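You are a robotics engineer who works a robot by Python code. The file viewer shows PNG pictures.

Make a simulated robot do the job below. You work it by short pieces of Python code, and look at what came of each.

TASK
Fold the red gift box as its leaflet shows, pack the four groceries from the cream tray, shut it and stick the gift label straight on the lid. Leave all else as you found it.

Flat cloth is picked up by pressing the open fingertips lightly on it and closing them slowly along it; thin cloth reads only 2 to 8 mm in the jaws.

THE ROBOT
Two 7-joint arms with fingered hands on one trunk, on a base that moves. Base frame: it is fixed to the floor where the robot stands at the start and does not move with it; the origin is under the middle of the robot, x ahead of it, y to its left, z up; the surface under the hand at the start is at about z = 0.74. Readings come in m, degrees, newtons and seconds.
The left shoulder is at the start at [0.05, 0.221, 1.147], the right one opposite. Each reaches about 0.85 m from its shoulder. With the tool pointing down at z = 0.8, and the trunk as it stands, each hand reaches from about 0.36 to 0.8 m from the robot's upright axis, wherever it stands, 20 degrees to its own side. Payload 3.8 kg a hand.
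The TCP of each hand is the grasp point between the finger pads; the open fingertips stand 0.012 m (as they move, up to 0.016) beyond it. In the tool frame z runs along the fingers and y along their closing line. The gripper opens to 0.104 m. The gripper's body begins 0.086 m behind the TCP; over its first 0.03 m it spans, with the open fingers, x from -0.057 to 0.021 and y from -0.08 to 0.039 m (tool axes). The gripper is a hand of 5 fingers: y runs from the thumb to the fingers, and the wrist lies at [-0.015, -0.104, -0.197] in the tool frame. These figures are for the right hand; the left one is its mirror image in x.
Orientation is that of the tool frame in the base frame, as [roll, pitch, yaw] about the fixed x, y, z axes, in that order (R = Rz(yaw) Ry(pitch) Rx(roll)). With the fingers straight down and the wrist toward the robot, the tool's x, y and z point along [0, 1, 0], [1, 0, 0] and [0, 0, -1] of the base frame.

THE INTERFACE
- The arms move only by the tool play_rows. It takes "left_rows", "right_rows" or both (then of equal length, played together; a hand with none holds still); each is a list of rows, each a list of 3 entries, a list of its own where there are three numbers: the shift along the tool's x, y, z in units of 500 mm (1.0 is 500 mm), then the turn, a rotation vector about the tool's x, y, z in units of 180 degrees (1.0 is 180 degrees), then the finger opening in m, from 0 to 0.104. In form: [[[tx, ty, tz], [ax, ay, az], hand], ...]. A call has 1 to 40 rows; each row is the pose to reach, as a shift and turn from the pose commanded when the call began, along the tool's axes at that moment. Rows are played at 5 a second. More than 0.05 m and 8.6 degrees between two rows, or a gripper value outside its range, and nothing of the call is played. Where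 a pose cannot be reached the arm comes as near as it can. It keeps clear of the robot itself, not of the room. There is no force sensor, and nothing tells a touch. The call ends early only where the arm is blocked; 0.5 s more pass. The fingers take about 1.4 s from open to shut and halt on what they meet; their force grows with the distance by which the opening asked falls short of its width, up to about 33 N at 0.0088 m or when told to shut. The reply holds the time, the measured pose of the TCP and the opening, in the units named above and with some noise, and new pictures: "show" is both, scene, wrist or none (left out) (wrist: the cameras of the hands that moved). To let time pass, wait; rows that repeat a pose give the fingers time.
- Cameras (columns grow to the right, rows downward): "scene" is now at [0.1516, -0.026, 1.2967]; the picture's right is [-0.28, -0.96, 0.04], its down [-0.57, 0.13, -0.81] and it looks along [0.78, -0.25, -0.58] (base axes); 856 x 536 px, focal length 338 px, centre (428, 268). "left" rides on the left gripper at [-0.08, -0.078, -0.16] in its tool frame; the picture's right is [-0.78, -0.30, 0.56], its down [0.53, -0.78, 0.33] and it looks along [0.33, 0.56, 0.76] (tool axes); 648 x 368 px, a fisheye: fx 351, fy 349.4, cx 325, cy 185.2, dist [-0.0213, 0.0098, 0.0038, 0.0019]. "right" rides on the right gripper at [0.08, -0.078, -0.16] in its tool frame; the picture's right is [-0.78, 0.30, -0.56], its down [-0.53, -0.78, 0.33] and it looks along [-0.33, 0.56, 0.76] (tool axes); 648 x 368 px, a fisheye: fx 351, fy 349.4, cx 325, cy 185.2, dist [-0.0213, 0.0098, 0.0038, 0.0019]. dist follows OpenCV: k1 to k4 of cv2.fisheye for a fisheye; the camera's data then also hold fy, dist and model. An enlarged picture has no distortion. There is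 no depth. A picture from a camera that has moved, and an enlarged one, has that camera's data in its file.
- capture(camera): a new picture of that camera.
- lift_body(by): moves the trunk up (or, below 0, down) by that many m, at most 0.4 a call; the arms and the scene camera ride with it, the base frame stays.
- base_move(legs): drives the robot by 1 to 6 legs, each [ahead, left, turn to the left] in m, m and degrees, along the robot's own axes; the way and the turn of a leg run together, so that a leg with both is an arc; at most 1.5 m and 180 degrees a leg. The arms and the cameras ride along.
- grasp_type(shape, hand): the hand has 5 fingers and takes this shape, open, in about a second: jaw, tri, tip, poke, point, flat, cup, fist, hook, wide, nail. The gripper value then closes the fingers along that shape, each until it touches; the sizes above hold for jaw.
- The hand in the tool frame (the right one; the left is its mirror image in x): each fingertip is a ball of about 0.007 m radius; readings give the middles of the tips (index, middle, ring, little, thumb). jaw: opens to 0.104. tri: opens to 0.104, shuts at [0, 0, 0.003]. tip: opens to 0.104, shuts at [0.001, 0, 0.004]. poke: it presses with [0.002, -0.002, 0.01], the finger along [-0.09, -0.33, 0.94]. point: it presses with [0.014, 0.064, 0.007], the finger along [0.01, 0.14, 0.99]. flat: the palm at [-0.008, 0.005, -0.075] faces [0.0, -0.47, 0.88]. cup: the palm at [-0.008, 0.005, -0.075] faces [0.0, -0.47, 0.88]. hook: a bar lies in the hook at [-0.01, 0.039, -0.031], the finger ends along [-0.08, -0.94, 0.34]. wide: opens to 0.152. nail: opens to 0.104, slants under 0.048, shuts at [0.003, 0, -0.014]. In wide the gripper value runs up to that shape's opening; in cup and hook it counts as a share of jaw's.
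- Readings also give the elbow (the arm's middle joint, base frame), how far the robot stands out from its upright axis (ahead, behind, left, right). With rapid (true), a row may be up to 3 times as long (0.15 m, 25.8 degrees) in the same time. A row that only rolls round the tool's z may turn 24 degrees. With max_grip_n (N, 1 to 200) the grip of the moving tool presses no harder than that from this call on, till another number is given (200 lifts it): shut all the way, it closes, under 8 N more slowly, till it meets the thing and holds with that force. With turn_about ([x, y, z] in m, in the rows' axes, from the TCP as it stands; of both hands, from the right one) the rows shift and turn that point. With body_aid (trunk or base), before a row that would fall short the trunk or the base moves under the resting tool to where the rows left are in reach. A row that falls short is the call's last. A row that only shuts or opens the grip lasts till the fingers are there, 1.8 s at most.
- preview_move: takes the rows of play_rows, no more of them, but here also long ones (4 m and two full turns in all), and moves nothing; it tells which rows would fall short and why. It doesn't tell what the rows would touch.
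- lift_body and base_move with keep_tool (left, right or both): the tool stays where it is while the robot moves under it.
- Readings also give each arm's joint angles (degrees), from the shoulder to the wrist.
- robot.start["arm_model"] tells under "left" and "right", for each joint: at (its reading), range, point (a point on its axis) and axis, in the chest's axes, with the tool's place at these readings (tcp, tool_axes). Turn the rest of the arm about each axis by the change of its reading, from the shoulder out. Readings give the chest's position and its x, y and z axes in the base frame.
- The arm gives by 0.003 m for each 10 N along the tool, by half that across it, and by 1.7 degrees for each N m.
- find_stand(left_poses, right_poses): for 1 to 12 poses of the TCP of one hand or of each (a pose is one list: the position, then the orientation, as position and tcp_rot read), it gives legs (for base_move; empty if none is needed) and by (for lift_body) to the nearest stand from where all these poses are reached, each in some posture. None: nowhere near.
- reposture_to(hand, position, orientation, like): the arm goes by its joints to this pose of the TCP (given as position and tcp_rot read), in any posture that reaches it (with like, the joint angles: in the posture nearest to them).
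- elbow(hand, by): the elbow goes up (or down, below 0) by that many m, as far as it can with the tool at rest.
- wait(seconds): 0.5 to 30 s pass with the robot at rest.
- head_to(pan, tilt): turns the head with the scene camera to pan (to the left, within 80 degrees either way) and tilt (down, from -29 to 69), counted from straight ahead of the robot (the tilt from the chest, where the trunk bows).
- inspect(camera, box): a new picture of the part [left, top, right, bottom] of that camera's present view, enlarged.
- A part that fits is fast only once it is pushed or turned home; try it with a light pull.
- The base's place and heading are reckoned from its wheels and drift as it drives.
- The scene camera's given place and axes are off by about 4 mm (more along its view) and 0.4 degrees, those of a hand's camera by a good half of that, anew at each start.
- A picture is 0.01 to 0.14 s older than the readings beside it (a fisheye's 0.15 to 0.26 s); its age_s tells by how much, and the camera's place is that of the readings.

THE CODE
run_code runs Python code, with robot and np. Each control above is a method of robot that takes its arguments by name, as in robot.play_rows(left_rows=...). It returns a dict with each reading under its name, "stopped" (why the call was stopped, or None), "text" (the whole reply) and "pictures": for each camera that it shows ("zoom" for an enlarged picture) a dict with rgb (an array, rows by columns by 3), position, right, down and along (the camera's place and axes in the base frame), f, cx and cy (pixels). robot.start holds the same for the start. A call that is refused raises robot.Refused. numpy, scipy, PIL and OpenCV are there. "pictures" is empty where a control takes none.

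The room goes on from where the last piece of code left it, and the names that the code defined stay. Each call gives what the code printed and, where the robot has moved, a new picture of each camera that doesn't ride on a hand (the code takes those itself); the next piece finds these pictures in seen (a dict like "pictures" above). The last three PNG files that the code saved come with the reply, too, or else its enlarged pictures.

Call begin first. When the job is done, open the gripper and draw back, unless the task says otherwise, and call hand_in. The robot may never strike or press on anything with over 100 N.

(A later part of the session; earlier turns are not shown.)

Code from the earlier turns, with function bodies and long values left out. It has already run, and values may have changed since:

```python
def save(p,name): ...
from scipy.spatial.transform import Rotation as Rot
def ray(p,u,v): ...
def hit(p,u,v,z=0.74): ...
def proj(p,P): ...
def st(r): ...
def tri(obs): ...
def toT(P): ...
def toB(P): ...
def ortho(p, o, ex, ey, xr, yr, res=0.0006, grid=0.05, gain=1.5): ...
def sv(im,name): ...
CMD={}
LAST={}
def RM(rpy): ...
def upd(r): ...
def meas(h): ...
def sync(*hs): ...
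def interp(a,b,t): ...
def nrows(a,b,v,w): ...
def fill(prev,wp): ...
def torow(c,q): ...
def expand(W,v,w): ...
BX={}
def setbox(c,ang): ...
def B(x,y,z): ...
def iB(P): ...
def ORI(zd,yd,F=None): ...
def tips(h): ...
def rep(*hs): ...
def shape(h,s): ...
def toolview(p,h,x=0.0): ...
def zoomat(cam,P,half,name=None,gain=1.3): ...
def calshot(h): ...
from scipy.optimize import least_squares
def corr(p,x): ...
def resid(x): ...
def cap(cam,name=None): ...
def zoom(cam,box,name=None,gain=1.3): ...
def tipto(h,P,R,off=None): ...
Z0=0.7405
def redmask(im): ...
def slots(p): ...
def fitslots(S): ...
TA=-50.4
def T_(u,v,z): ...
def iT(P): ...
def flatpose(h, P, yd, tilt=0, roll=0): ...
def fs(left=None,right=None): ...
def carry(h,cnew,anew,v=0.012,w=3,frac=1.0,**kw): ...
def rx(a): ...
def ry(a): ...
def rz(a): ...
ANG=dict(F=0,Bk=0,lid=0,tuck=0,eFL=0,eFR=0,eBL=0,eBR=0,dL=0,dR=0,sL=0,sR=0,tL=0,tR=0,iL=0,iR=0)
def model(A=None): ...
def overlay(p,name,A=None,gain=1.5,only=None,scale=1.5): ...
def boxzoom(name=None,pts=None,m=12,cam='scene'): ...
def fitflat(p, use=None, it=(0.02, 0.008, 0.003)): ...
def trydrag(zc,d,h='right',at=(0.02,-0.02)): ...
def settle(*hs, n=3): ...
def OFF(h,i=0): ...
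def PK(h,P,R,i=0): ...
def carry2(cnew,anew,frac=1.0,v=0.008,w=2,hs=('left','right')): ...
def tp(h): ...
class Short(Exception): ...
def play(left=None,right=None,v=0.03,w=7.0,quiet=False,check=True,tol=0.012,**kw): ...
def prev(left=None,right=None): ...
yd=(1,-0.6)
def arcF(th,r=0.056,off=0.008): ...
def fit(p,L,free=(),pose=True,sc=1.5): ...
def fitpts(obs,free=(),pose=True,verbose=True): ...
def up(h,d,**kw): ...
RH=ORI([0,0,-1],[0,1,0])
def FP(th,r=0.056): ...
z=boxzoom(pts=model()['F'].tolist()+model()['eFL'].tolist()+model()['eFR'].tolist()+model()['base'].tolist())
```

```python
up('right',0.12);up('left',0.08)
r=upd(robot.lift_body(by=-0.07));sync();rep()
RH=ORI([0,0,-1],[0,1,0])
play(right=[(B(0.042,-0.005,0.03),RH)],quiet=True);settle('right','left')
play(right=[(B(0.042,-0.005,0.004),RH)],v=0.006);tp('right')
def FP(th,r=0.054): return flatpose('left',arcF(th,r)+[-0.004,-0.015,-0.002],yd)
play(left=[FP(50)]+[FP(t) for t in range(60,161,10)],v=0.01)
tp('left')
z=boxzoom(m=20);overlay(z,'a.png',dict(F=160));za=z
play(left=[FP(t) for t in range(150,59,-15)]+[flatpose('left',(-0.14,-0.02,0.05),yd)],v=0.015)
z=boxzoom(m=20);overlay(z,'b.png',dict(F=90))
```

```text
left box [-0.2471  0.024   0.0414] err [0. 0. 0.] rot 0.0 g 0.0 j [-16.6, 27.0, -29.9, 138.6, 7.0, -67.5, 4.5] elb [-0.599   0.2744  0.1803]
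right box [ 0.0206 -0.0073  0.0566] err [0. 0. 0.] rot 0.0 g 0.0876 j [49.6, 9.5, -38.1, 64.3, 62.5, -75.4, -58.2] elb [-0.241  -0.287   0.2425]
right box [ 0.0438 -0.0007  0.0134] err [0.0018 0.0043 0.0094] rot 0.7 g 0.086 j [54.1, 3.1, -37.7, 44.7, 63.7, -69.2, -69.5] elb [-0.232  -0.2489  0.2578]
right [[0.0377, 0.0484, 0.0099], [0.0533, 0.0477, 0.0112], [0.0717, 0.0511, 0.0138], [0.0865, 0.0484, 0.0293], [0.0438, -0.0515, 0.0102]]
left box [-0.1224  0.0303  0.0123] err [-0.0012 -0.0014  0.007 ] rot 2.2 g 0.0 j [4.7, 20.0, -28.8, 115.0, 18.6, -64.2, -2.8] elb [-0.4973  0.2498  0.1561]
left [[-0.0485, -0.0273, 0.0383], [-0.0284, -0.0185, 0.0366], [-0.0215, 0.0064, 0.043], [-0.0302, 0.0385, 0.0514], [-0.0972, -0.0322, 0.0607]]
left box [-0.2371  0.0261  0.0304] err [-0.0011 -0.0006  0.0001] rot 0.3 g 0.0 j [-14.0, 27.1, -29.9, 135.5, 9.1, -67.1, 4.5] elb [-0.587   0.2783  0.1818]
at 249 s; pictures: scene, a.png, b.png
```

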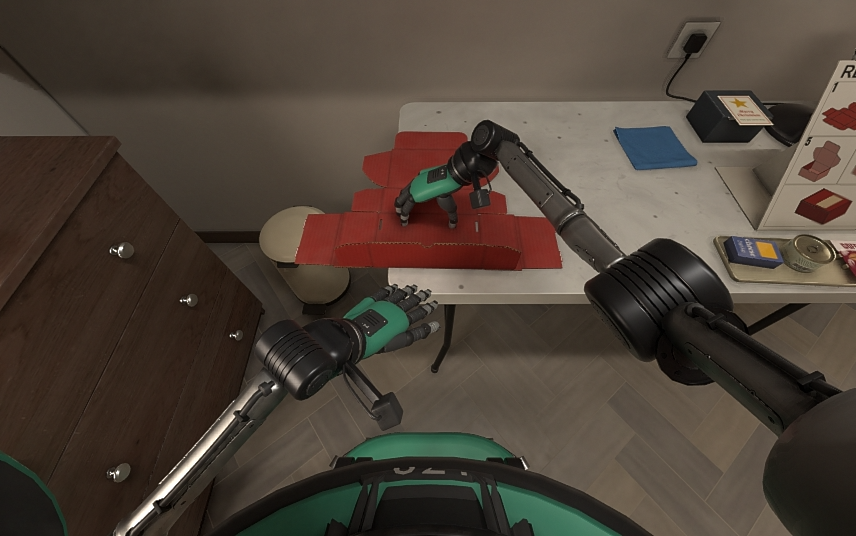

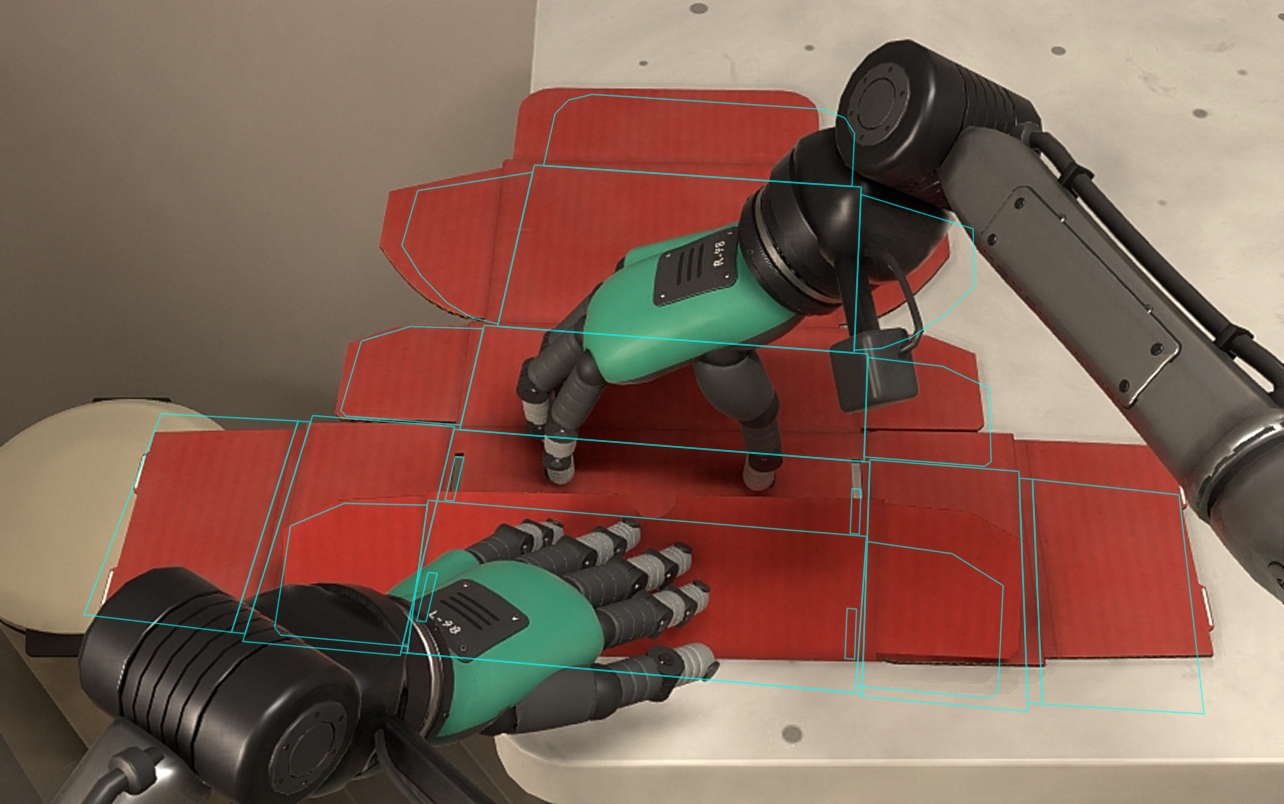

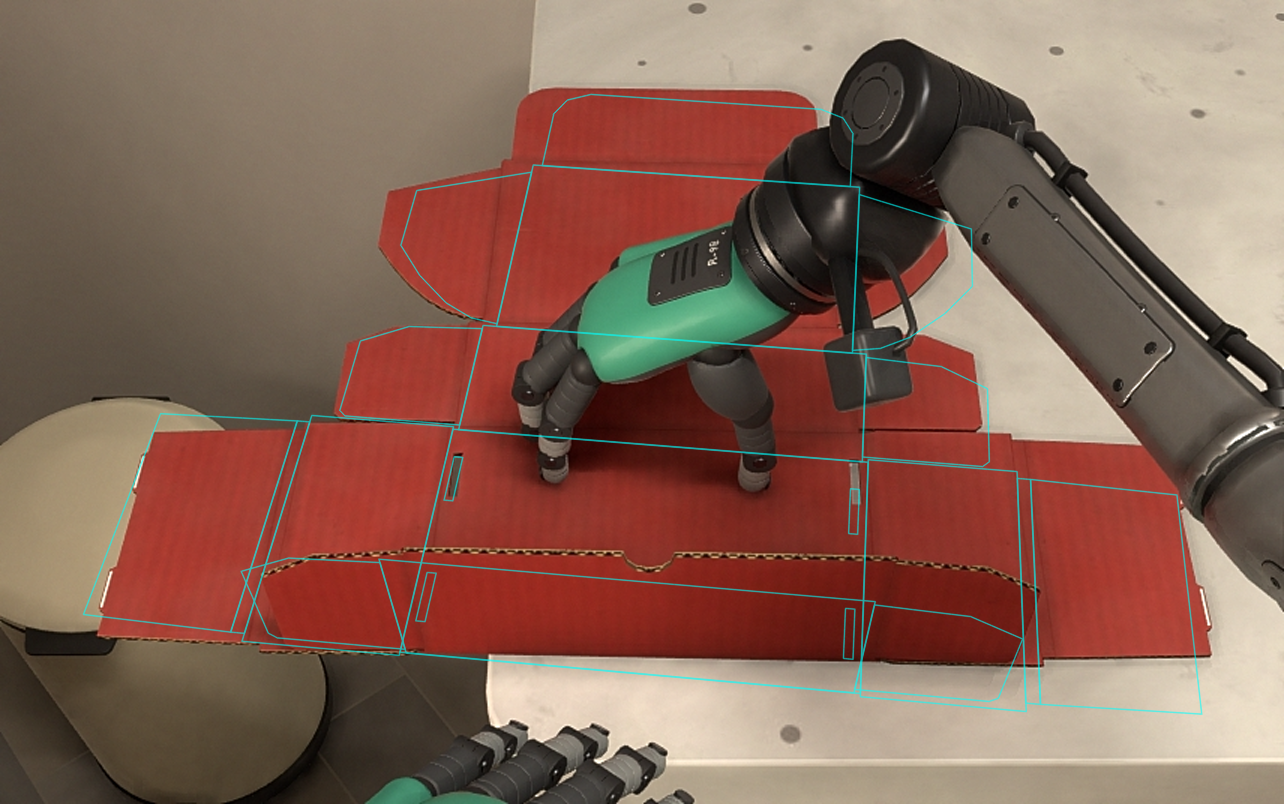

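```python
ANG['F']=150
fit(za,[(155,432,'iL',2),(1213,656,'iR',3),(1045,665,'sR',3),(1013,434,'sR',2),(504,160,'lid',2),(866,499,'F',1)],free=['F'])
ANG['F']=92
fit(z,[(98,635,'iL',3),(153,432,'iL',2),(1211,656,'iR',3),(1043,665,'sR',3),(1011,434,'sR',2),(502,160,'lid',2),(872,557,'F',1),(263,574,'eFL',3),(1039,590,'eFR',3)],free=['F'])
overlay(z,'a.png')
```

```text
box [ 0.1267 -0.0719] yaw -1.4 {'F': 157.8} res [-1.7 -2.1 -0.3 -0.4 -1.1 -0.1 -1.6 -0.8 -0.6  0.4  4.9  2.5]
box [ 0.1262 -0.0712] yaw -1.5 {'F': 93.5} res [-3.5 -0.7 -1.5 -2.1 -1.4  1.  -2.1  1.1 -2.1  0.2 -0.3  0.7 13.8  0.6 -2.7 -1.3 -1.8 -1.5]
at 249 s; pictures: a.png
```

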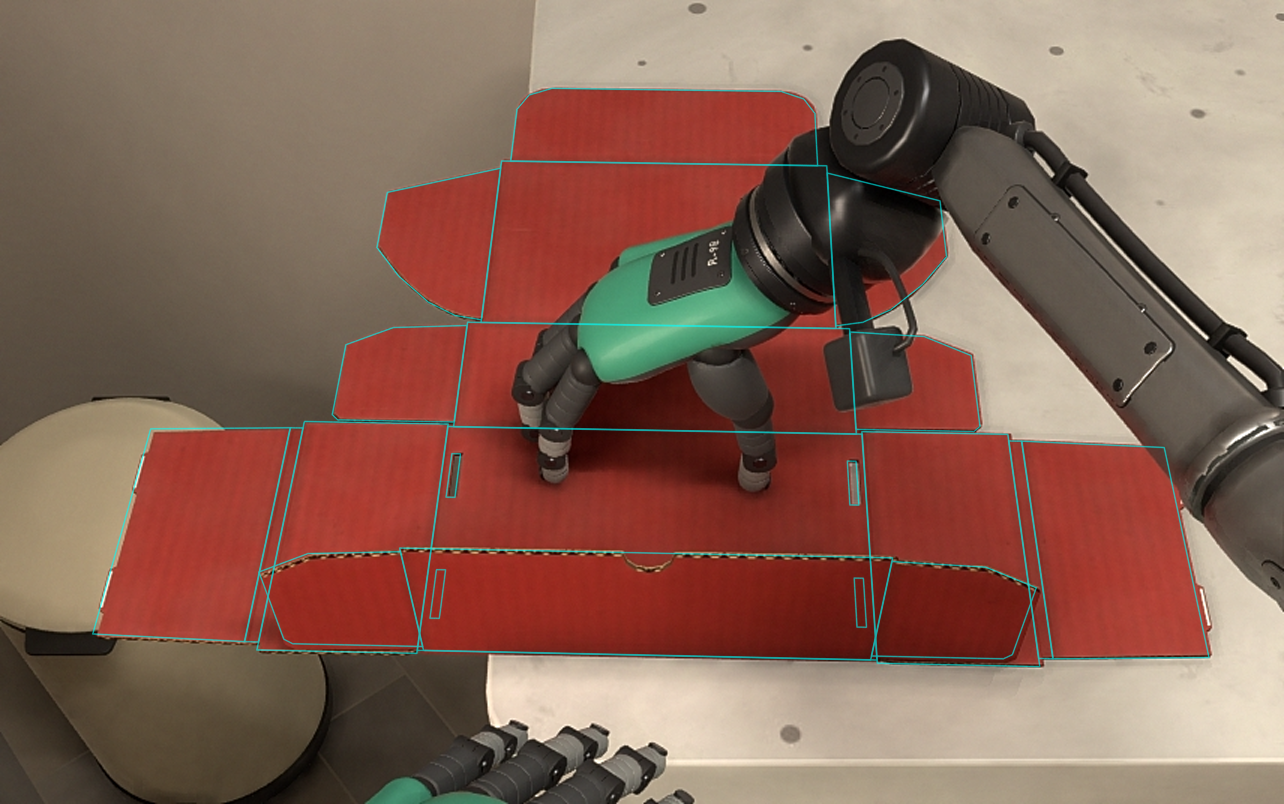

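```python
up('right',0.16)
play(left=[flatpose('left',(-0.1,0.1,0.16),yd),flatpose('left',(0.0,0.14,0.2),(0.6,-1))],quiet=True)
r=upd(robot.base_move(legs=[[0.11,0.0,0]]));sync();print(iT([*LAST['robot x, y, heading'][:2],Z0]),r['stopped'])
r=upd(robot.lift_body(by=-0.05));sync();rep()
r=upd(robot.head_to(pan=0,tilt=48))
for ydd in [(0.0,-1),(0.2,-1)]:
  for tl in (10,18):
    print(ydd,tl,prev(left=[flatpose('left',(0.2,0.19,0.1),ydd,tl),flatpose('left',(0.2,0.19,-0.02),ydd,tl),flatpose('left',(0.2,0.088,-0.02),ydd,tl),flatpose('left',(0.16,0.08,0.1),ydd,tl,25)]))
z=boxzoom(m=20);overlay(z,'a.png')
```

```text
left box [-0.2028  0.1317  0.1216] err [-0.1402 -0.0947 -0.0587] rot 27.3 g 0.0 j [-8.2, 34.3, -10.1, 144.0, 31.1, -79.7, 3.8] elb [-0.5417  0.3662  0.1923]
Traceback (most recent call last):
  File "code44", line 3, in <module>
    play(left=[flatpose('left',(-0.1,0.1,0.16),yd),flatpose('left',(0.0,0.14,0.2),(0.6,-1))],quiet=True)
    ~~~~^^^^^^^^^^^^^^^^^^^^^^^^^^^^^^^^^^^^^^^^^^^^^^^^^^^^^^^^^^^^^^^^^^^^^^^^^^^^^^^^^^^^^^^^^^^^^^^^
  File "code35", line 17, in play
    rep(*hs);sync(*hs);raise Short('stopped: %s'%r['stopped'])
                       ^^^^^^^^^^^^^^^^^^^^^^^^^^^^^^^^^^^^^^^
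Short: stopped: None
at 253 s; pictures: scene
```

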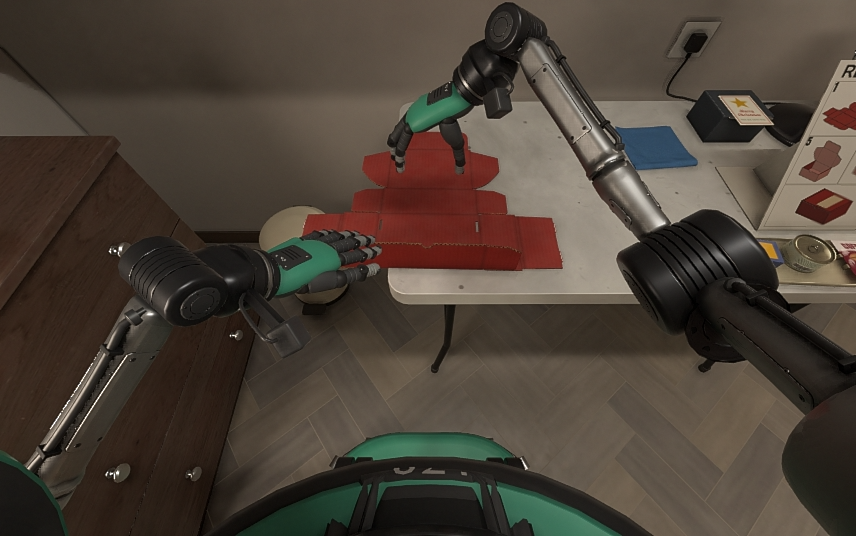

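```python
play(left=[flatpose('left',(0.0,0.14,0.16),(0.7,-1)),flatpose('left',(0.08,0.14,0.2),(0.5,-1))],quiet=True)
r=upd(robot.base_move(legs=[[0.11,0.0,0]]));sync();print(iT([*LAST['robot x, y, heading'][:2],Z0]),r['stopped'])
r=upd(robot.lift_body(by=-0.05));sync();rep()
r=upd(robot.head_to(pan=0,tilt=48))
for ydd in [(0.0,-1),(0.2,-1)]:
  for tl in (10,18):
    print(ydd,tl,prev(left=[flatpose('left',(0.2,0.19,0.1),ydd,tl),flatpose('left',(0.2,0.19,-0.02),ydd,tl),flatpose('left',(0.2,0.088,-0.02),ydd,tl),flatpose('left',(0.16,0.08,0.1),ydd,tl,25)]))
z=boxzoom(m=20);overlay(z,'a.png')
```

```text
[-0.3053 -0.0759  0.    ] None
left box [0.1366 0.2317 0.1306] err [0. 0. 0.] rot 0.0 g 0.0 j [48.8, 34.1, -16.9, 84.7, 69.8, -90.2, -45.9] elb [-0.2032  0.3696  0.2121]
right box [ 0.1416 -0.0009  0.1157] err [0. 0. 0.] rot 0.0 g 0.0861 j [59.2, 7.8, -31.9, 72.1, 60.3, -88.8, -49.4] elb [-0.1299 -0.2528  0.2147]
(0.0, -1) 10 left hand would fall short: row 1, 2, 3 (row 1: the arm is stretched; short by 0.011 m and 3.0 degrees; another posture of the arm reaches the last pose; with body_aid the robot looks for a place from which the rows are in reach)
(0.0, -1) 18 left hand would fall short: row 1, 2, 3 (row 1: the arm is stretched; short by 0.021 m and 6.0 degrees; another posture of the arm reaches the last pose; with body_aid the robot looks for a place from which the rows are in reach)
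(0.2, -1) 10 left hand would fall short: row 2 (row 2: the arm is stretched; short by 0.028 m and 0.0 degrees; another posture of the arm reaches the last pose; with body_aid the robot looks for a place from which the rows are in reach)
(0.2, -1) 18 left hand would fall short: row 2, 3 (row 2: the arm is stretched; short by 0.071 m and 0.0 degrees; another posture of the arm reaches the last pose; with body_aid the robot looks for a place from which the rows are in reach)
at 260 s; pictures: scene, a.png
```

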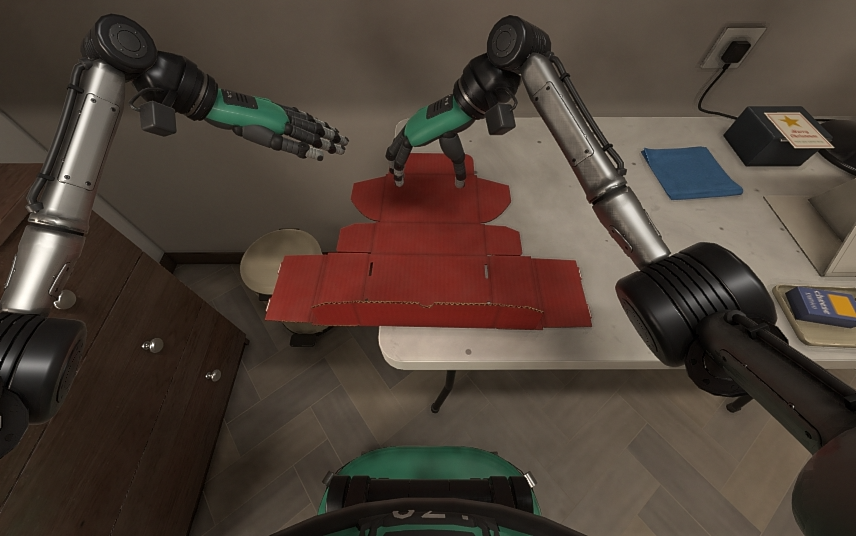

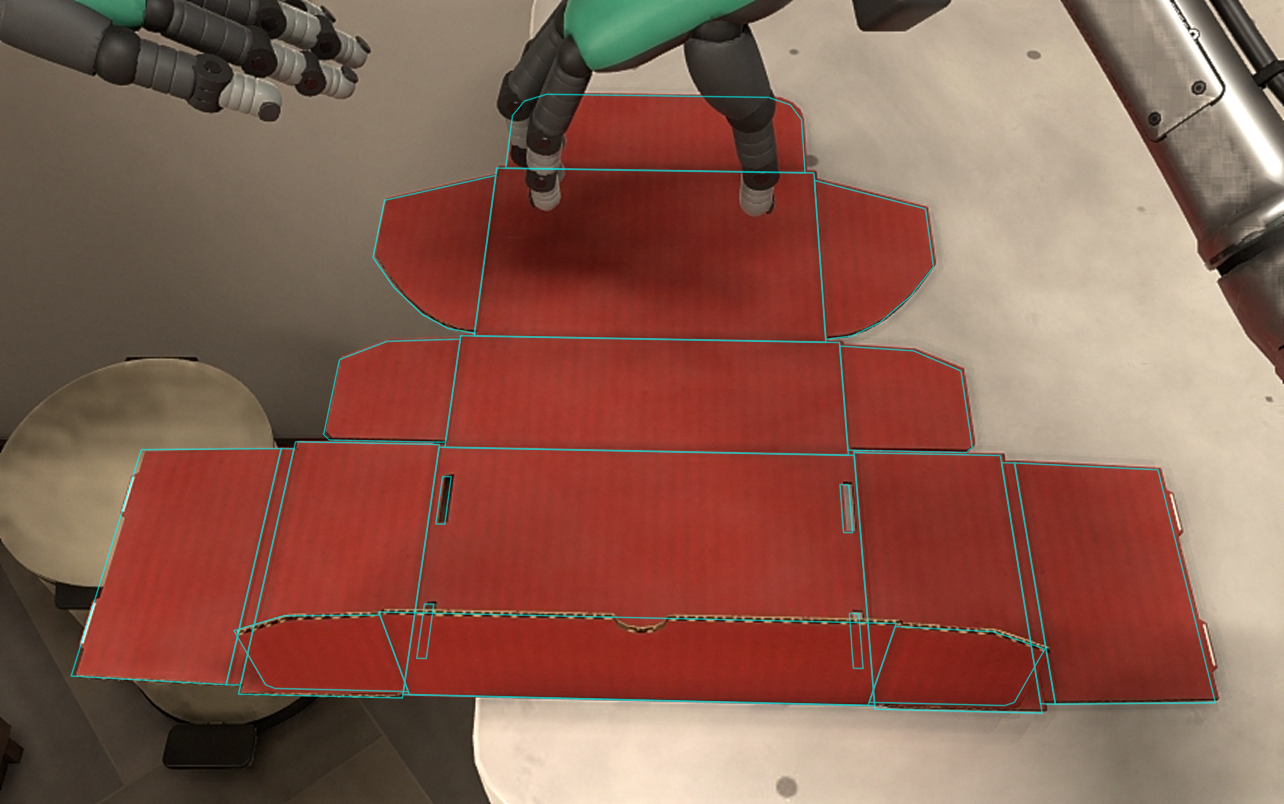

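```python
up('left',0.06);up('right',0.06)
r=upd(robot.lift_body(by=-0.08));sync();rep()
RH=ORI([0,0,-1],[0,1,0])
ydd=(0.1,-1);tl=15
print(prev(left=[flatpose('left',(0.195,0.19,0.1),ydd,tl),flatpose('left',(0.195,0.19,-0.02),ydd,tl),flatpose('left',(0.195,0.088,-0.02),ydd,tl),flatpose('left',(0.16,0.08,0.1),ydd,tl,25)]))
play(right=[(B(-0.02,-0.01,0.11),RH)],left=[flatpose('left',(0.195,0.19,0.08),ydd,tl)])
play(right=[(B(-0.02,-0.01,0.03),RH)],left=[flatpose('left',(0.195,0.185,-0.022),ydd,tl)])
settle('right','left')
play(right=[(B(-0.02,-0.01,0.004),RH)],left=[flatpose('left',(0.195,0.185,-0.022),ydd,tl)],v=0.006);tp('right');tp('left')
z=boxzoom(m=60);overlay(z,'a.png');cap('left','b.png')
```

```text
left box [0.1354 0.232  0.1125] err [0. 0. 0.] rot 0.0 g 0.0 j [58.2, 38.8, -14.8, 95.0, 75.3, -97.0, -36.6] elb [-0.1693  0.3893  0.1403]
right box [ 0.1415 -0.001   0.0968] err [0. 0. 0.] rot 0.0 g 0.0861 j [69.4, 12.1, -33.4, 84.6, 66.1, -94.7, -38.0] elb [-0.0859 -0.2752  0.1377]
every row is in reach
left box [0.1761 0.2863 0.0299] err [ 0.0001  0.0001 -0.0036] rot 0.4 g 0.0 j [65.2, 33.2, -14.0, 54.9, 86.4, -100.7, -82.8] elb [-0.1422  0.366   0.1487]
right box [-0.0201 -0.0107  0.1094] err [-0.0001 -0.0007 -0.0006] rot 0.3 g 0.0861 j [55.5, 22.9, -34.0, 123.0, 71.6, -99.0, -19.3] elb [-0.1399 -0.327   0.0928]
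left box [ 0.1749  0.283  -0.0724] err [-0.0011  0.0018 -0.0039] rot 0.4 g 0.0 j [62.7, 28.9, -15.8, 41.9, 83.0, -94.0, -96.2] elb [-0.1409  0.3492  0.1307]
right box [-0.0209 -0.0118  0.0298] err [-0.0009 -0.0018 -0.0002] rot 0.3 g 0.0861 j [46.0, 26.9, -37.7, 121.6, 65.5, -90.2, -27.1] elb [-0.1773 -0.3448  0.0715]
left box [ 0.1761  0.2777 -0.0674] err [ 0.0001 -0.0035  0.0011] rot 0.4 g 0.0 j [62.5, 28.8, -15.7, 43.0, 82.9, -93.9, -95.2] elb [-0.1386  0.348   0.1293]
right box [-0.0199 -0.0074  0.0122] err [0.0001 0.0026 0.0082] rot 0.7 g 0.0841 j [44.2, 27.3, -38.6, 120.5, 64.1, -87.2, -29.4] elb [-0.1862 -0.3481  0.0617]
right [[-0.0253, 0.0417, 0.0087], [-0.0087, 0.0403, 0.01], [0.008, 0.0443, 0.0127], [0.0228, 0.0415, 0.0282], [-0.02, -0.0594, 0.0084]]
left [[0.1735, 0.192, -0.022], [0.1971, 0.183, -0.022], [0.2182, 0.1946, -0.019], [0.238, 0.2201, -0.013], [0.141, 0.232, -0.0077]]
at 269 s; pictures: scene, a.png, b.png
```

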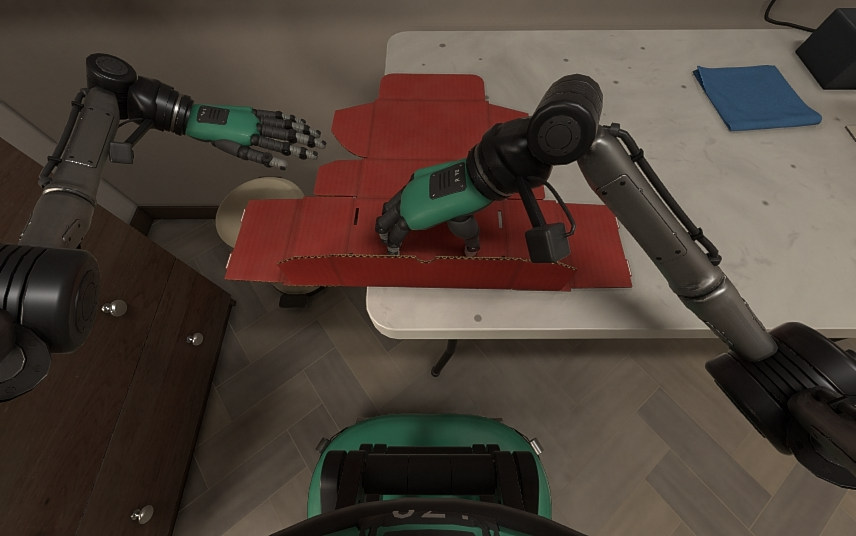

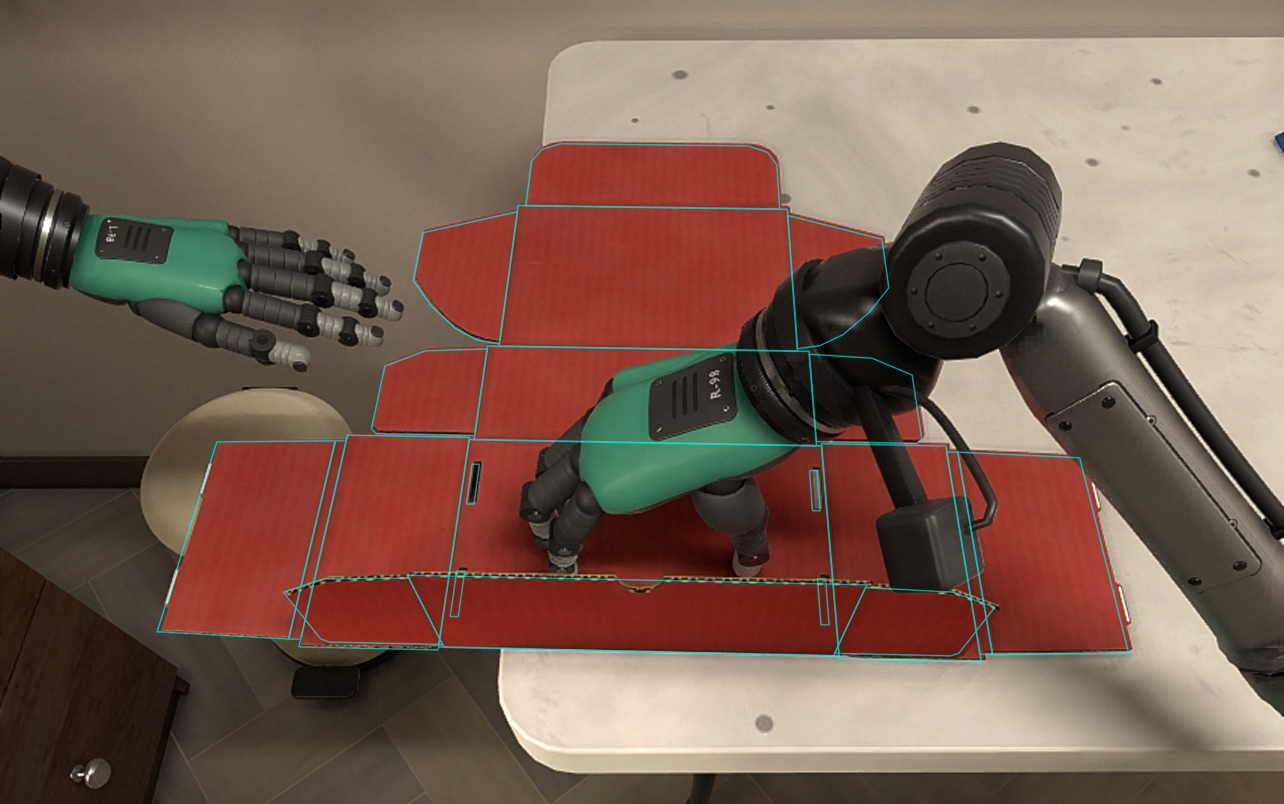

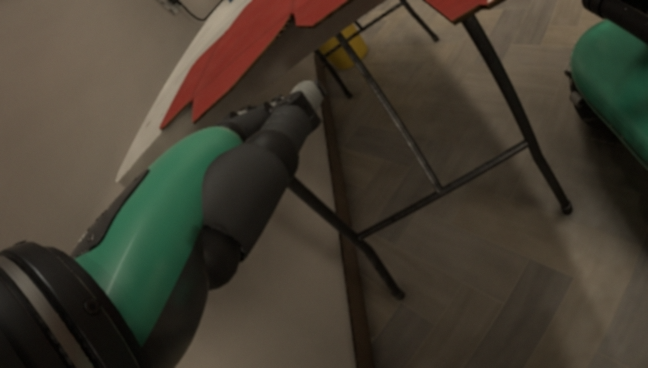

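```python
def rotpose(pose,axis,point,ang):
    # turn a base-frame pose about an axis given in the box frame
    Rm=Rot.from_rotvec(BX['R']@np.array(axis,float)*np.radians(ang)).as_matrix();o=B(*point)
    return (o+Rm@(pose[0]-o),Rm@pose[1])
def BP(th,by,r=0.207,dz=-0.016): return rotpose(flatpose('left',(r,by,dz),ydd,tl),(0,-1,0),(0.0693,0,0.001),th)
play(left=[flatpose('left',(0.207,0.185,-0.035),ydd,tl),flatpose('left',(0.207,0.093,-0.035),ydd,tl)],v=0.015)
play(left=[BP(0,0.093),BP(8,0.093),BP(16,0.09),BP(24,0.08),BP(32,0.075)],v=0.01,w=4)
tp('left');z=boxzoom(m=60);overlay(z,'a.png',dict(Bk=35))
print(prev(left=[BP(45,0.075),BP(55,0.075),BP(65,0.075)]))
```

```text
left box [ 0.1884  0.1862 -0.0788] err [ 0.0003 -0.003   0.0027] rot 0.5 g 0.0 j [59.2, 21.6, -17.5, 50.3, 79.7, -87.2, -87.5] elb [-0.1381  0.3142  0.112 ]
left box [0.2042 0.17   0.0113] err [ 0.0005 -0.0012  0.0013] rot 0.1 g 0.0 j [43.6, 27.3, -10.3, 85.2, 81.4, -72.4, -94.1] elb [-0.202   0.3404  0.0734]
left [[0.1773, 0.083, 0.0485], [0.1973, 0.0742, 0.0619], [0.2138, 0.0866, 0.0743], [0.2276, 0.112, 0.09], [0.1426, 0.1243, 0.043]]
every row is in reach
at 274 s; pictures: scene, a.png
```

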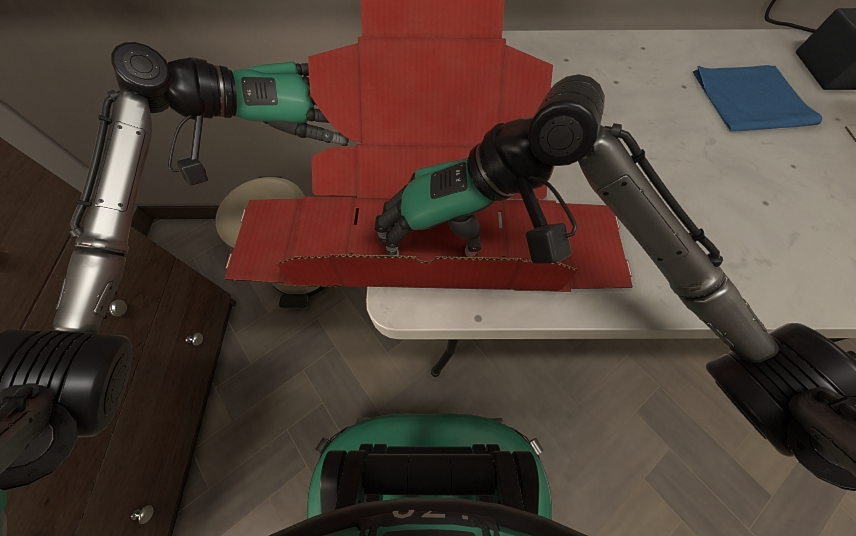

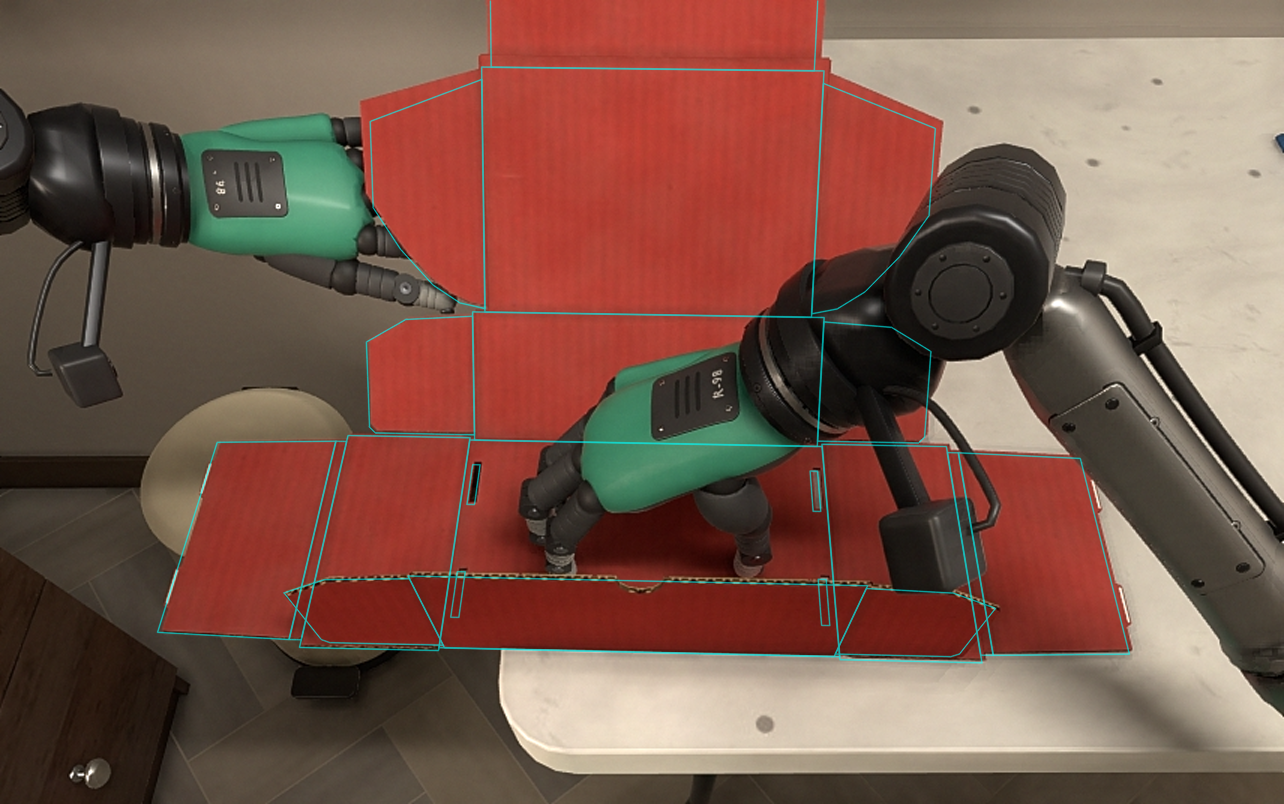

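```python
r=upd(robot.head_to(pan=5,tilt=36))
print(prev(left=[BP(t,0.075) for t in (45,60,75,85,92)]))
play(left=[BP(t,0.075) for t in (45,55,65,75,85)],v=0.012,w=5)
tp('left');ANG['Bk']=88;z=boxzoom(m=60);overlay(z,'a.png')
```

```text
every row is in reach
left box [0.1434 0.169  0.1153] err [ 0.0005 -0.0022  0.0016] rot 0.3 g 0.0 j [14.0, 19.6, 8.4, 115.8, 95.1, -54.8, -142.9] elb [-0.3304  0.3106  0.0141]
left [[0.0987, 0.0832, 0.116], [0.0975, 0.0728, 0.14], [0.0988, 0.0858, 0.1612], [0.0945, 0.1113, 0.1815], [0.081, 0.1233, 0.0852]]
at 278 s; pictures: scene, a.png
```

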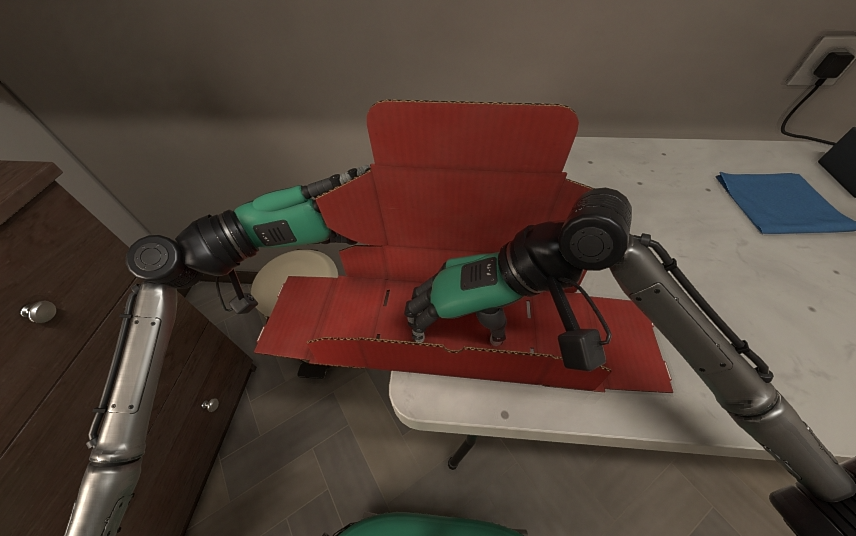

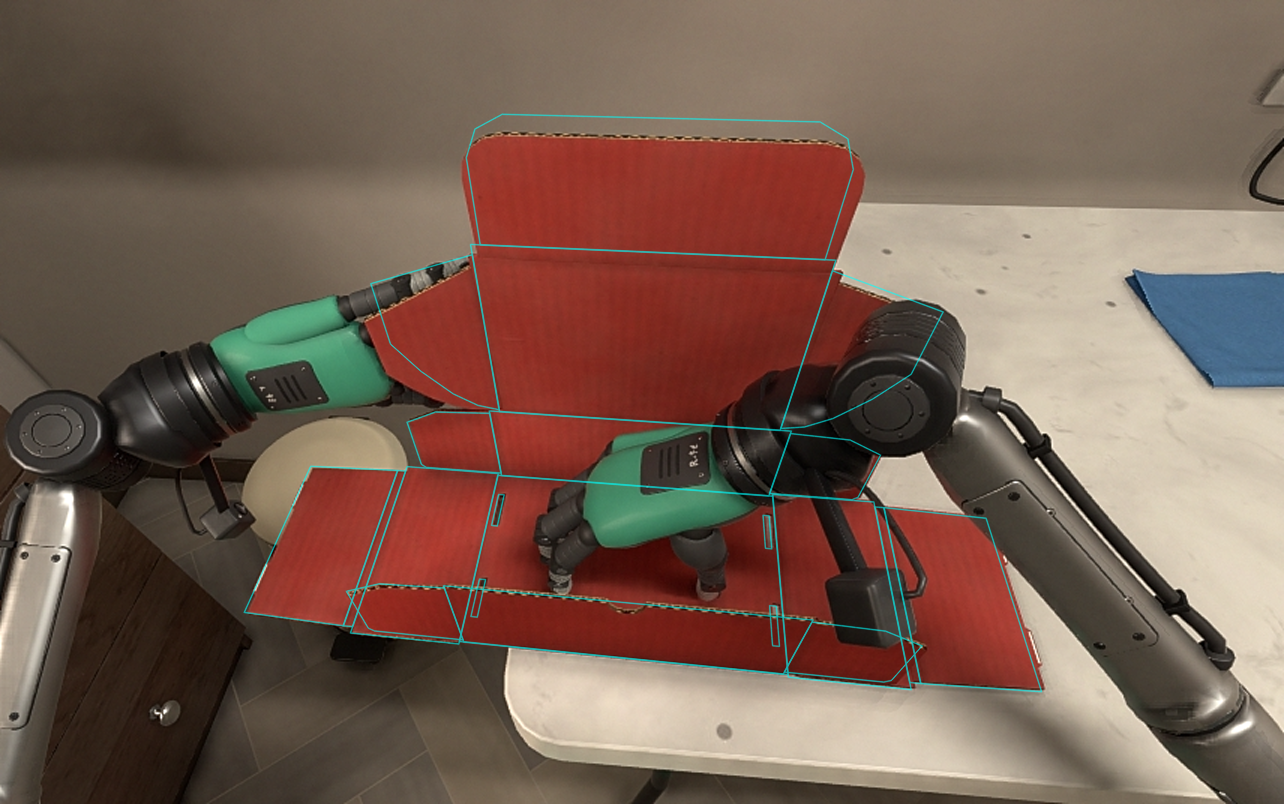

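```python
za=z
ANG.update(dL=35,lid=5)
fit(za,[(470,254,'lid',2),(838,270,'lid',1),(366,320,'dL',5),(492,412,'Bk',2),(408,420,'eBL',3)],free=['Bk','lid','dL'],pose=False)
play(left=[BP(t,0.075) for t in (70,55,40,28)],v=0.015,w=5)
ANG.update(Bk=45,lid=0,dL=15);z=boxzoom(m=60);overlay(z,'a.png')
```

```text
box [ 0.1262 -0.0712] yaw -1.5 {'Bk': 86.8, 'lid': 5.1, 'dL': 23.3} res [-1.6 -0.8 -0.1 -0.5 -1.8  0.3 -1.6 -1.8 -0.3  0.7]
left box [0.2039 0.168  0.0014] err [-0.     -0.0032  0.0008] rot 0.4 g 0.0 j [46.0, 27.5, -12.7, 81.7, 82.1, -73.5, -91.9] elb [-0.1937  0.34    0.0779]
at 281 s; pictures: scene, a.png
```

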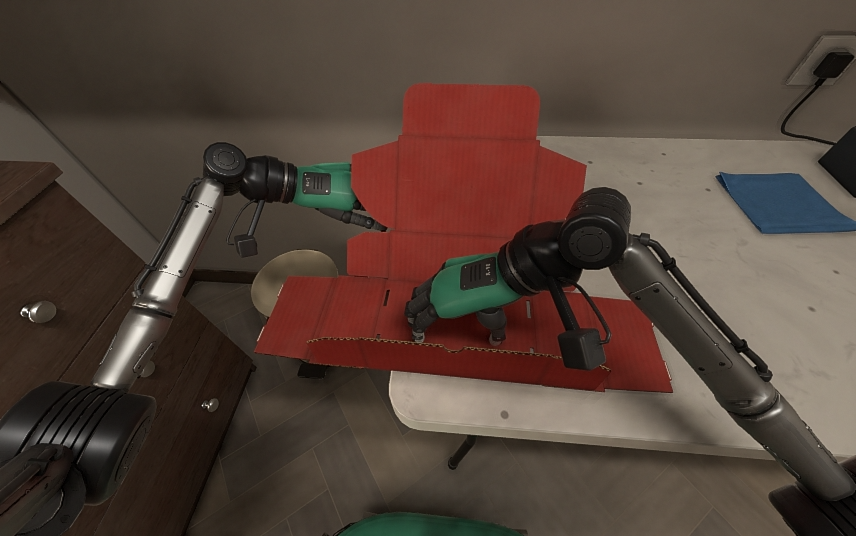

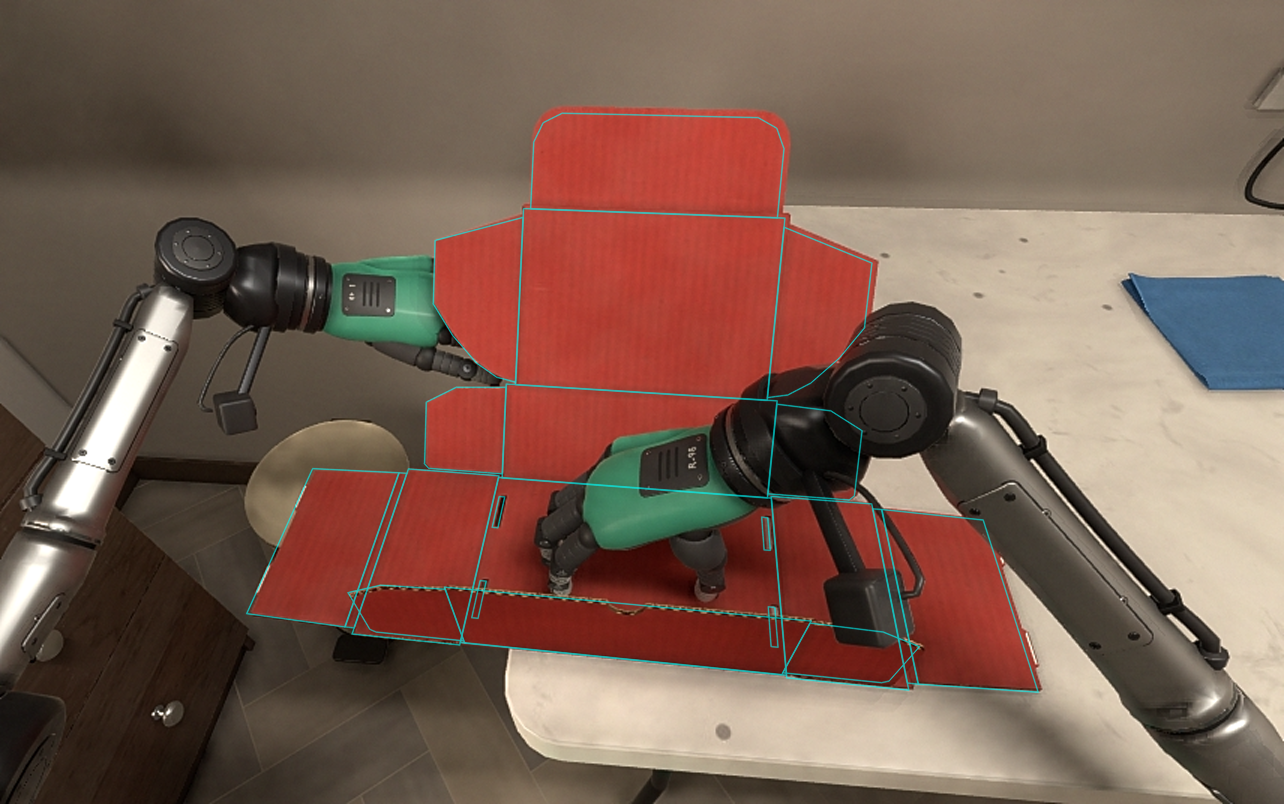

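```python
fit(z,[(523,206,'lid',2),(789,214,'lid',1),(435,240,'dL',5),(506,384,'Bk',2),(426,402,'eBL',3),(878,262,'dR',5)],free=['Bk','lid','dL'],pose=False)
yw=np.array([0.9,0.42,0]);yw/=np.linalg.norm(yw)
RW=ORI(np.array([-yw[1],yw[0],0])*0.15+[0,0,-1],yw)
play(right=[(B(-0.02,-0.01,0.115),RH),(B(-0.0,-0.215,0.115),RW,0.095),(B(0.0,-0.215,0.03),RW)],quiet=True)
settle('right')
play(right=[(B(0.0,-0.215,-0.002),RW)],v=0.006,tol=0.02);tp('right')
FLATL=[((-0.011,0.097,-0.025),0.007,'idx'),((0.009,0.106,-0.02),0.007,'mid'),((0.032,0.098,-0.024),0.007,'ring'),((0.055,0.076,-0.037),0.007,'lit'),((-0.04,0.057,-0.047),0.008,'thumb'),
 ((-0.03,0.018,-0.062),0.011,'tMCP'),((-0.012,-0.022,-0.08),0.014,'tbase'),((-0.008,0.035,-0.063),0.011,'iMCP'),((0.02,0.036,-0.064),0.012,'mMCP'),((0.045,0.025,-0.07),0.011,'lMCP'),
 ((0.015,-0.02,-0.1),0.025,'back'),((0.015,-0.073,-0.13),0.035,'flange'),((0.015,-0.104,-0.197),0.05,'wrist'),((-0.08,-0.078,-0.16),0.025,'cam')]
def backpush(th,roll,by,tilt,r=0.066,ydd=(0.05,-1),show=False):
    p,R=flatpose('left',(0,by,0),ydd,tilt,roll);t=np.radians(th)
    nn=np.array([-np.sin(t),0,np.cos(t)]);rr=np.array([np.cos(t),0,np.sin(t)])
    P=[(iB(p+R@np.array(q)),rad,nm) for q,rad,nm in FLATL]
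    c=[(q@nn+rad,q,rad,nm) for q,rad,nm in P if q[1]-rad<0.172];d,q,rad,nm=max(c,key=lambda a:a[0])
    tgt=np.array([0.0693,q[1],0.001])+rr*r-nn*(rad+0.001);sh=tgt-q
    if show: print(th,roll,nm,'by %.3f'%q[1],'low',min((round(a[2]+sh[2]-b,3),n_) for a,b,n_ in P),'wrist',(P[-2][0]+sh),'2nd',sorted([(round(a[0]-d,3),a[3]) for a in c])[-2])
    return (p+BX['R']@sh,R)
PATH=[(45,25,0.04,18),(55,22,0.03,18),(65,18,0.02,18),(75,14,0.01,15),(85,10,0,12),(95,5,-0.01,8),(105,0,-0.02,4),(115,-5,-0.03,0),(125,-8,-0.03,0),(135,-8,-0.03,0),(145,-5,-0.03,0),(155,0,-0.03,0)]
for a in PATH: backpush(*a,show=True)
print(prev(left=[backpush(*a) for a in PATH]))
```

```text
box [ 0.1262 -0.0712] yaw -1.5 {'Bk': 46.8, 'lid': 2.0, 'dL': 3.3} res [-1.5 -0.5 -0.5  0.6 -0.7  1.4 -0.3  0.1 -0.3  0.2 -1.  -0.5]
right box [ 0.0018 -0.2147  0.0121] err [0.0018 0.0003 0.0141] rot 1.9 g 0.0945 j [3.5, 39.0, 8.0, 138.0, 51.0, -79.1, 5.9] elb [-0.3507 -0.4205  0.0636]
right [[0.0477, -0.1852, 0.0103], [0.0547, -0.2003, 0.0103], [0.0639, -0.2159, 0.0104], [0.0702, -0.233, 0.0251], [-0.0489, -0.2379, 0.0071]]
45 25 back by 0.182 low (np.float64(-0.023), 'thumb') wrist [0.0881 0.2866 0.0869] 2nd (np.float64(-0.02), 'tbase')
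55 22 back by 0.172 low (np.float64(-0.01), 'thumb') wrist [0.0868 0.2781 0.0997] 2nd (np.float64(-0.013), 'tbase')
65 18 back by 0.163 low (np.float64(0.002), 'thumb') wrist [0.0854 0.2699 0.1116] 2nd (np.float64(-0.003), 'tMCP')
75 14 tMCP by 0.101 low (np.float64(0.045), 'idx') wrist [0.1012 0.2558 0.1671] 2nd (np.float64(-0.001), 'thumb')
85 10 flange by 0.197 low (np.float64(-0.014), 'idx') wrist [0.0971 0.2407 0.1217] 2nd (np.float64(0.0), 'flange')
95 5 cam by 0.186 low (np.float64(-0.043), 'mid') wrist [0.1791 0.2221 0.1101] 2nd (np.float64(-0.066), 'thumb')
105 0 cam by 0.169 low (np.float64(-0.062), 'mid') wrist [0.1708 0.2022 0.1066] 2nd (np.float64(-0.036), 'thumb')
115 -5 cam by 0.150 low (np.float64(-0.082), 'mid') wrist [0.1614 0.1811 0.1004] 2nd (np.float64(-0.001), 'thumb')
125 -8 thumb by 0.017 low (np.float64(0.02), 'mid') wrist [0.106  0.1816 0.2011] 2nd (np.float64(-0.009), 'idx')
135 -8 thumb by 0.017 low (np.float64(0.013), 'mid') wrist [0.0962 0.1816 0.1949] 2nd (np.float64(-0.002), 'idx')
145 -5 idx by -0.022 low (np.float64(0.032), 'mid') wrist [0.0506 0.1811 0.2145] 2nd (np.float64(-0.002), 'thumb')
155 0 idx by -0.022 low (np.float64(0.024), 'mid') wrist [0.0288 0.1803 0.2081] 2nd (np.float64(-0.004), 'mid')
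every row is in reach
at 288 s; pictures: scene
```

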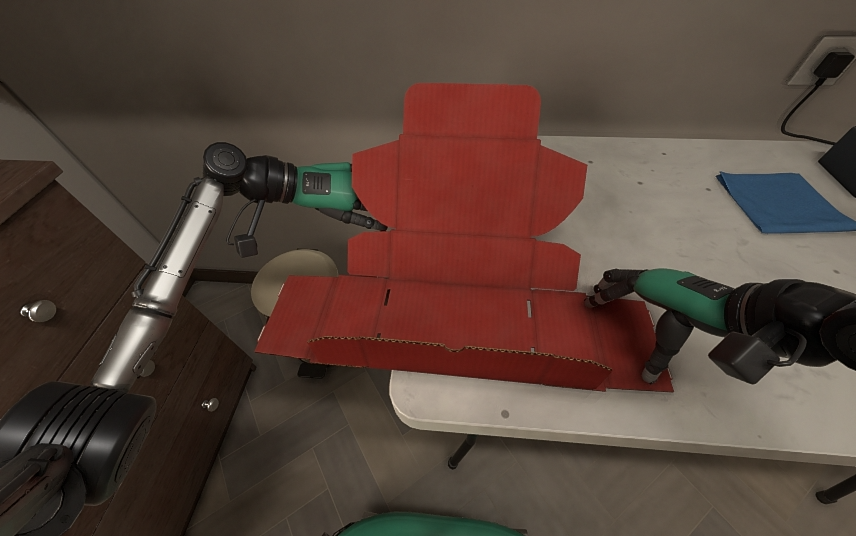

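```python
def backpush(th,roll,by,tilt,r=0.066,ydd=(0.05,-1),show=False):
    p,R=flatpose('left',(0,by,0),ydd,tilt,roll);t=np.radians(th)
    nn=np.array([-np.sin(t),0,np.cos(t)]);rr=np.array([np.cos(t),0,np.sin(t)])
    P=[(iB(p+R@np.array(q)),rad,nm) for q,rad,nm in FLATL]
    c=[(q@nn+rad,q,rad,nm) for q,rad,nm in P if q[1]<0.105 and nm in('idx','mid','ring','thumb')];d,q,rad,nm=max(c,key=lambda a:a[0])
    tgt=np.array([0.0693,q[1],0.001])+rr*r-nn*(rad+0.001);sh=tgt-q
    if show:
        o=np.array([0.0693,0,0.001])
        pen=[(n_,'by %.3f'%a[1],'pen %.3f'%((a+sh-o)@nn+b),'r %.3f'%((a+sh-o)@rr)) for a,b,n_ in P if a[1]-b<0.185 and (a+sh-o)@nn+b>0.001]
        print(th,nm,'by %.3f'%q[1],'low %.3f'%min(a[2]+sh[2]-b for a,b,n_ in P),'cam',(P[-1][0]+sh),pen)
    return (p+BX['R']@sh,R)
PATH=[(42,22,0.045,20),(55,20,0.035,20),(65,16,0.03,20),(75,12,0.025,20),(85,8,0.02,18),(95,4,0.015,15),(105,0,0.015,12),(115,-5,0.015,8),(125,-10,0.015,4),(135,-12,0.015,0),(145,-8,0.015,0),(155,0,0.015,0)]
for a in PATH: backpush(*a,show=True)
print(prev(left=[backpush(*a) for a in PATH]))
```

```text
42 thumb by 0.091 low 0.030 cam [0.0372 0.2442 0.0767] [('tMCP', 'by 0.134', 'pen 0.003', 'r 0.069'), ('tbase', 'by 0.180', 'pen 0.007', 'r 0.081'), ('back', 'by 0.188', 'pen 0.028', 'r 0.112')]
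55 thumb by 0.081 low 0.042 cam [0.0305 0.236  0.0907] [('tMCP', 'by 0.124', 'pen 0.002', 'r 0.070'), ('tbase', 'by 0.170', 'pen 0.003', 'r 0.081'), ('back', 'by 0.179', 'pen 0.014', 'r 0.114')]
65 thumb by 0.078 low 0.049 cam [0.0278 0.2344 0.1026] []
75 thumb by 0.074 low 0.054 cam [0.0245 0.2327 0.1123] []
85 thumb by 0.070 low 0.054 cam [0.0207 0.2287 0.1254] []
95 thumb by 0.066 low 0.051 cam [0.0169 0.2224 0.1388] []
105 thumb by 0.066 low 0.044 cam [0.0132 0.2197 0.1495] []
115 thumb by 0.066 low 0.034 cam [0.0121 0.214  0.1608] []
125 thumb by 0.064 low 0.021 cam [0.0119 0.2062 0.1688] []
135 idx by 0.023 low 0.036 cam [-0.0198  0.1962  0.1997] []
145 idx by 0.023 low 0.031 cam [-0.0384  0.1956  0.1887] []
155 idx by 0.023 low 0.024 cam [-0.0648  0.1946  0.1711] []
every row is in reach
at 288 s; pictures: scene
```

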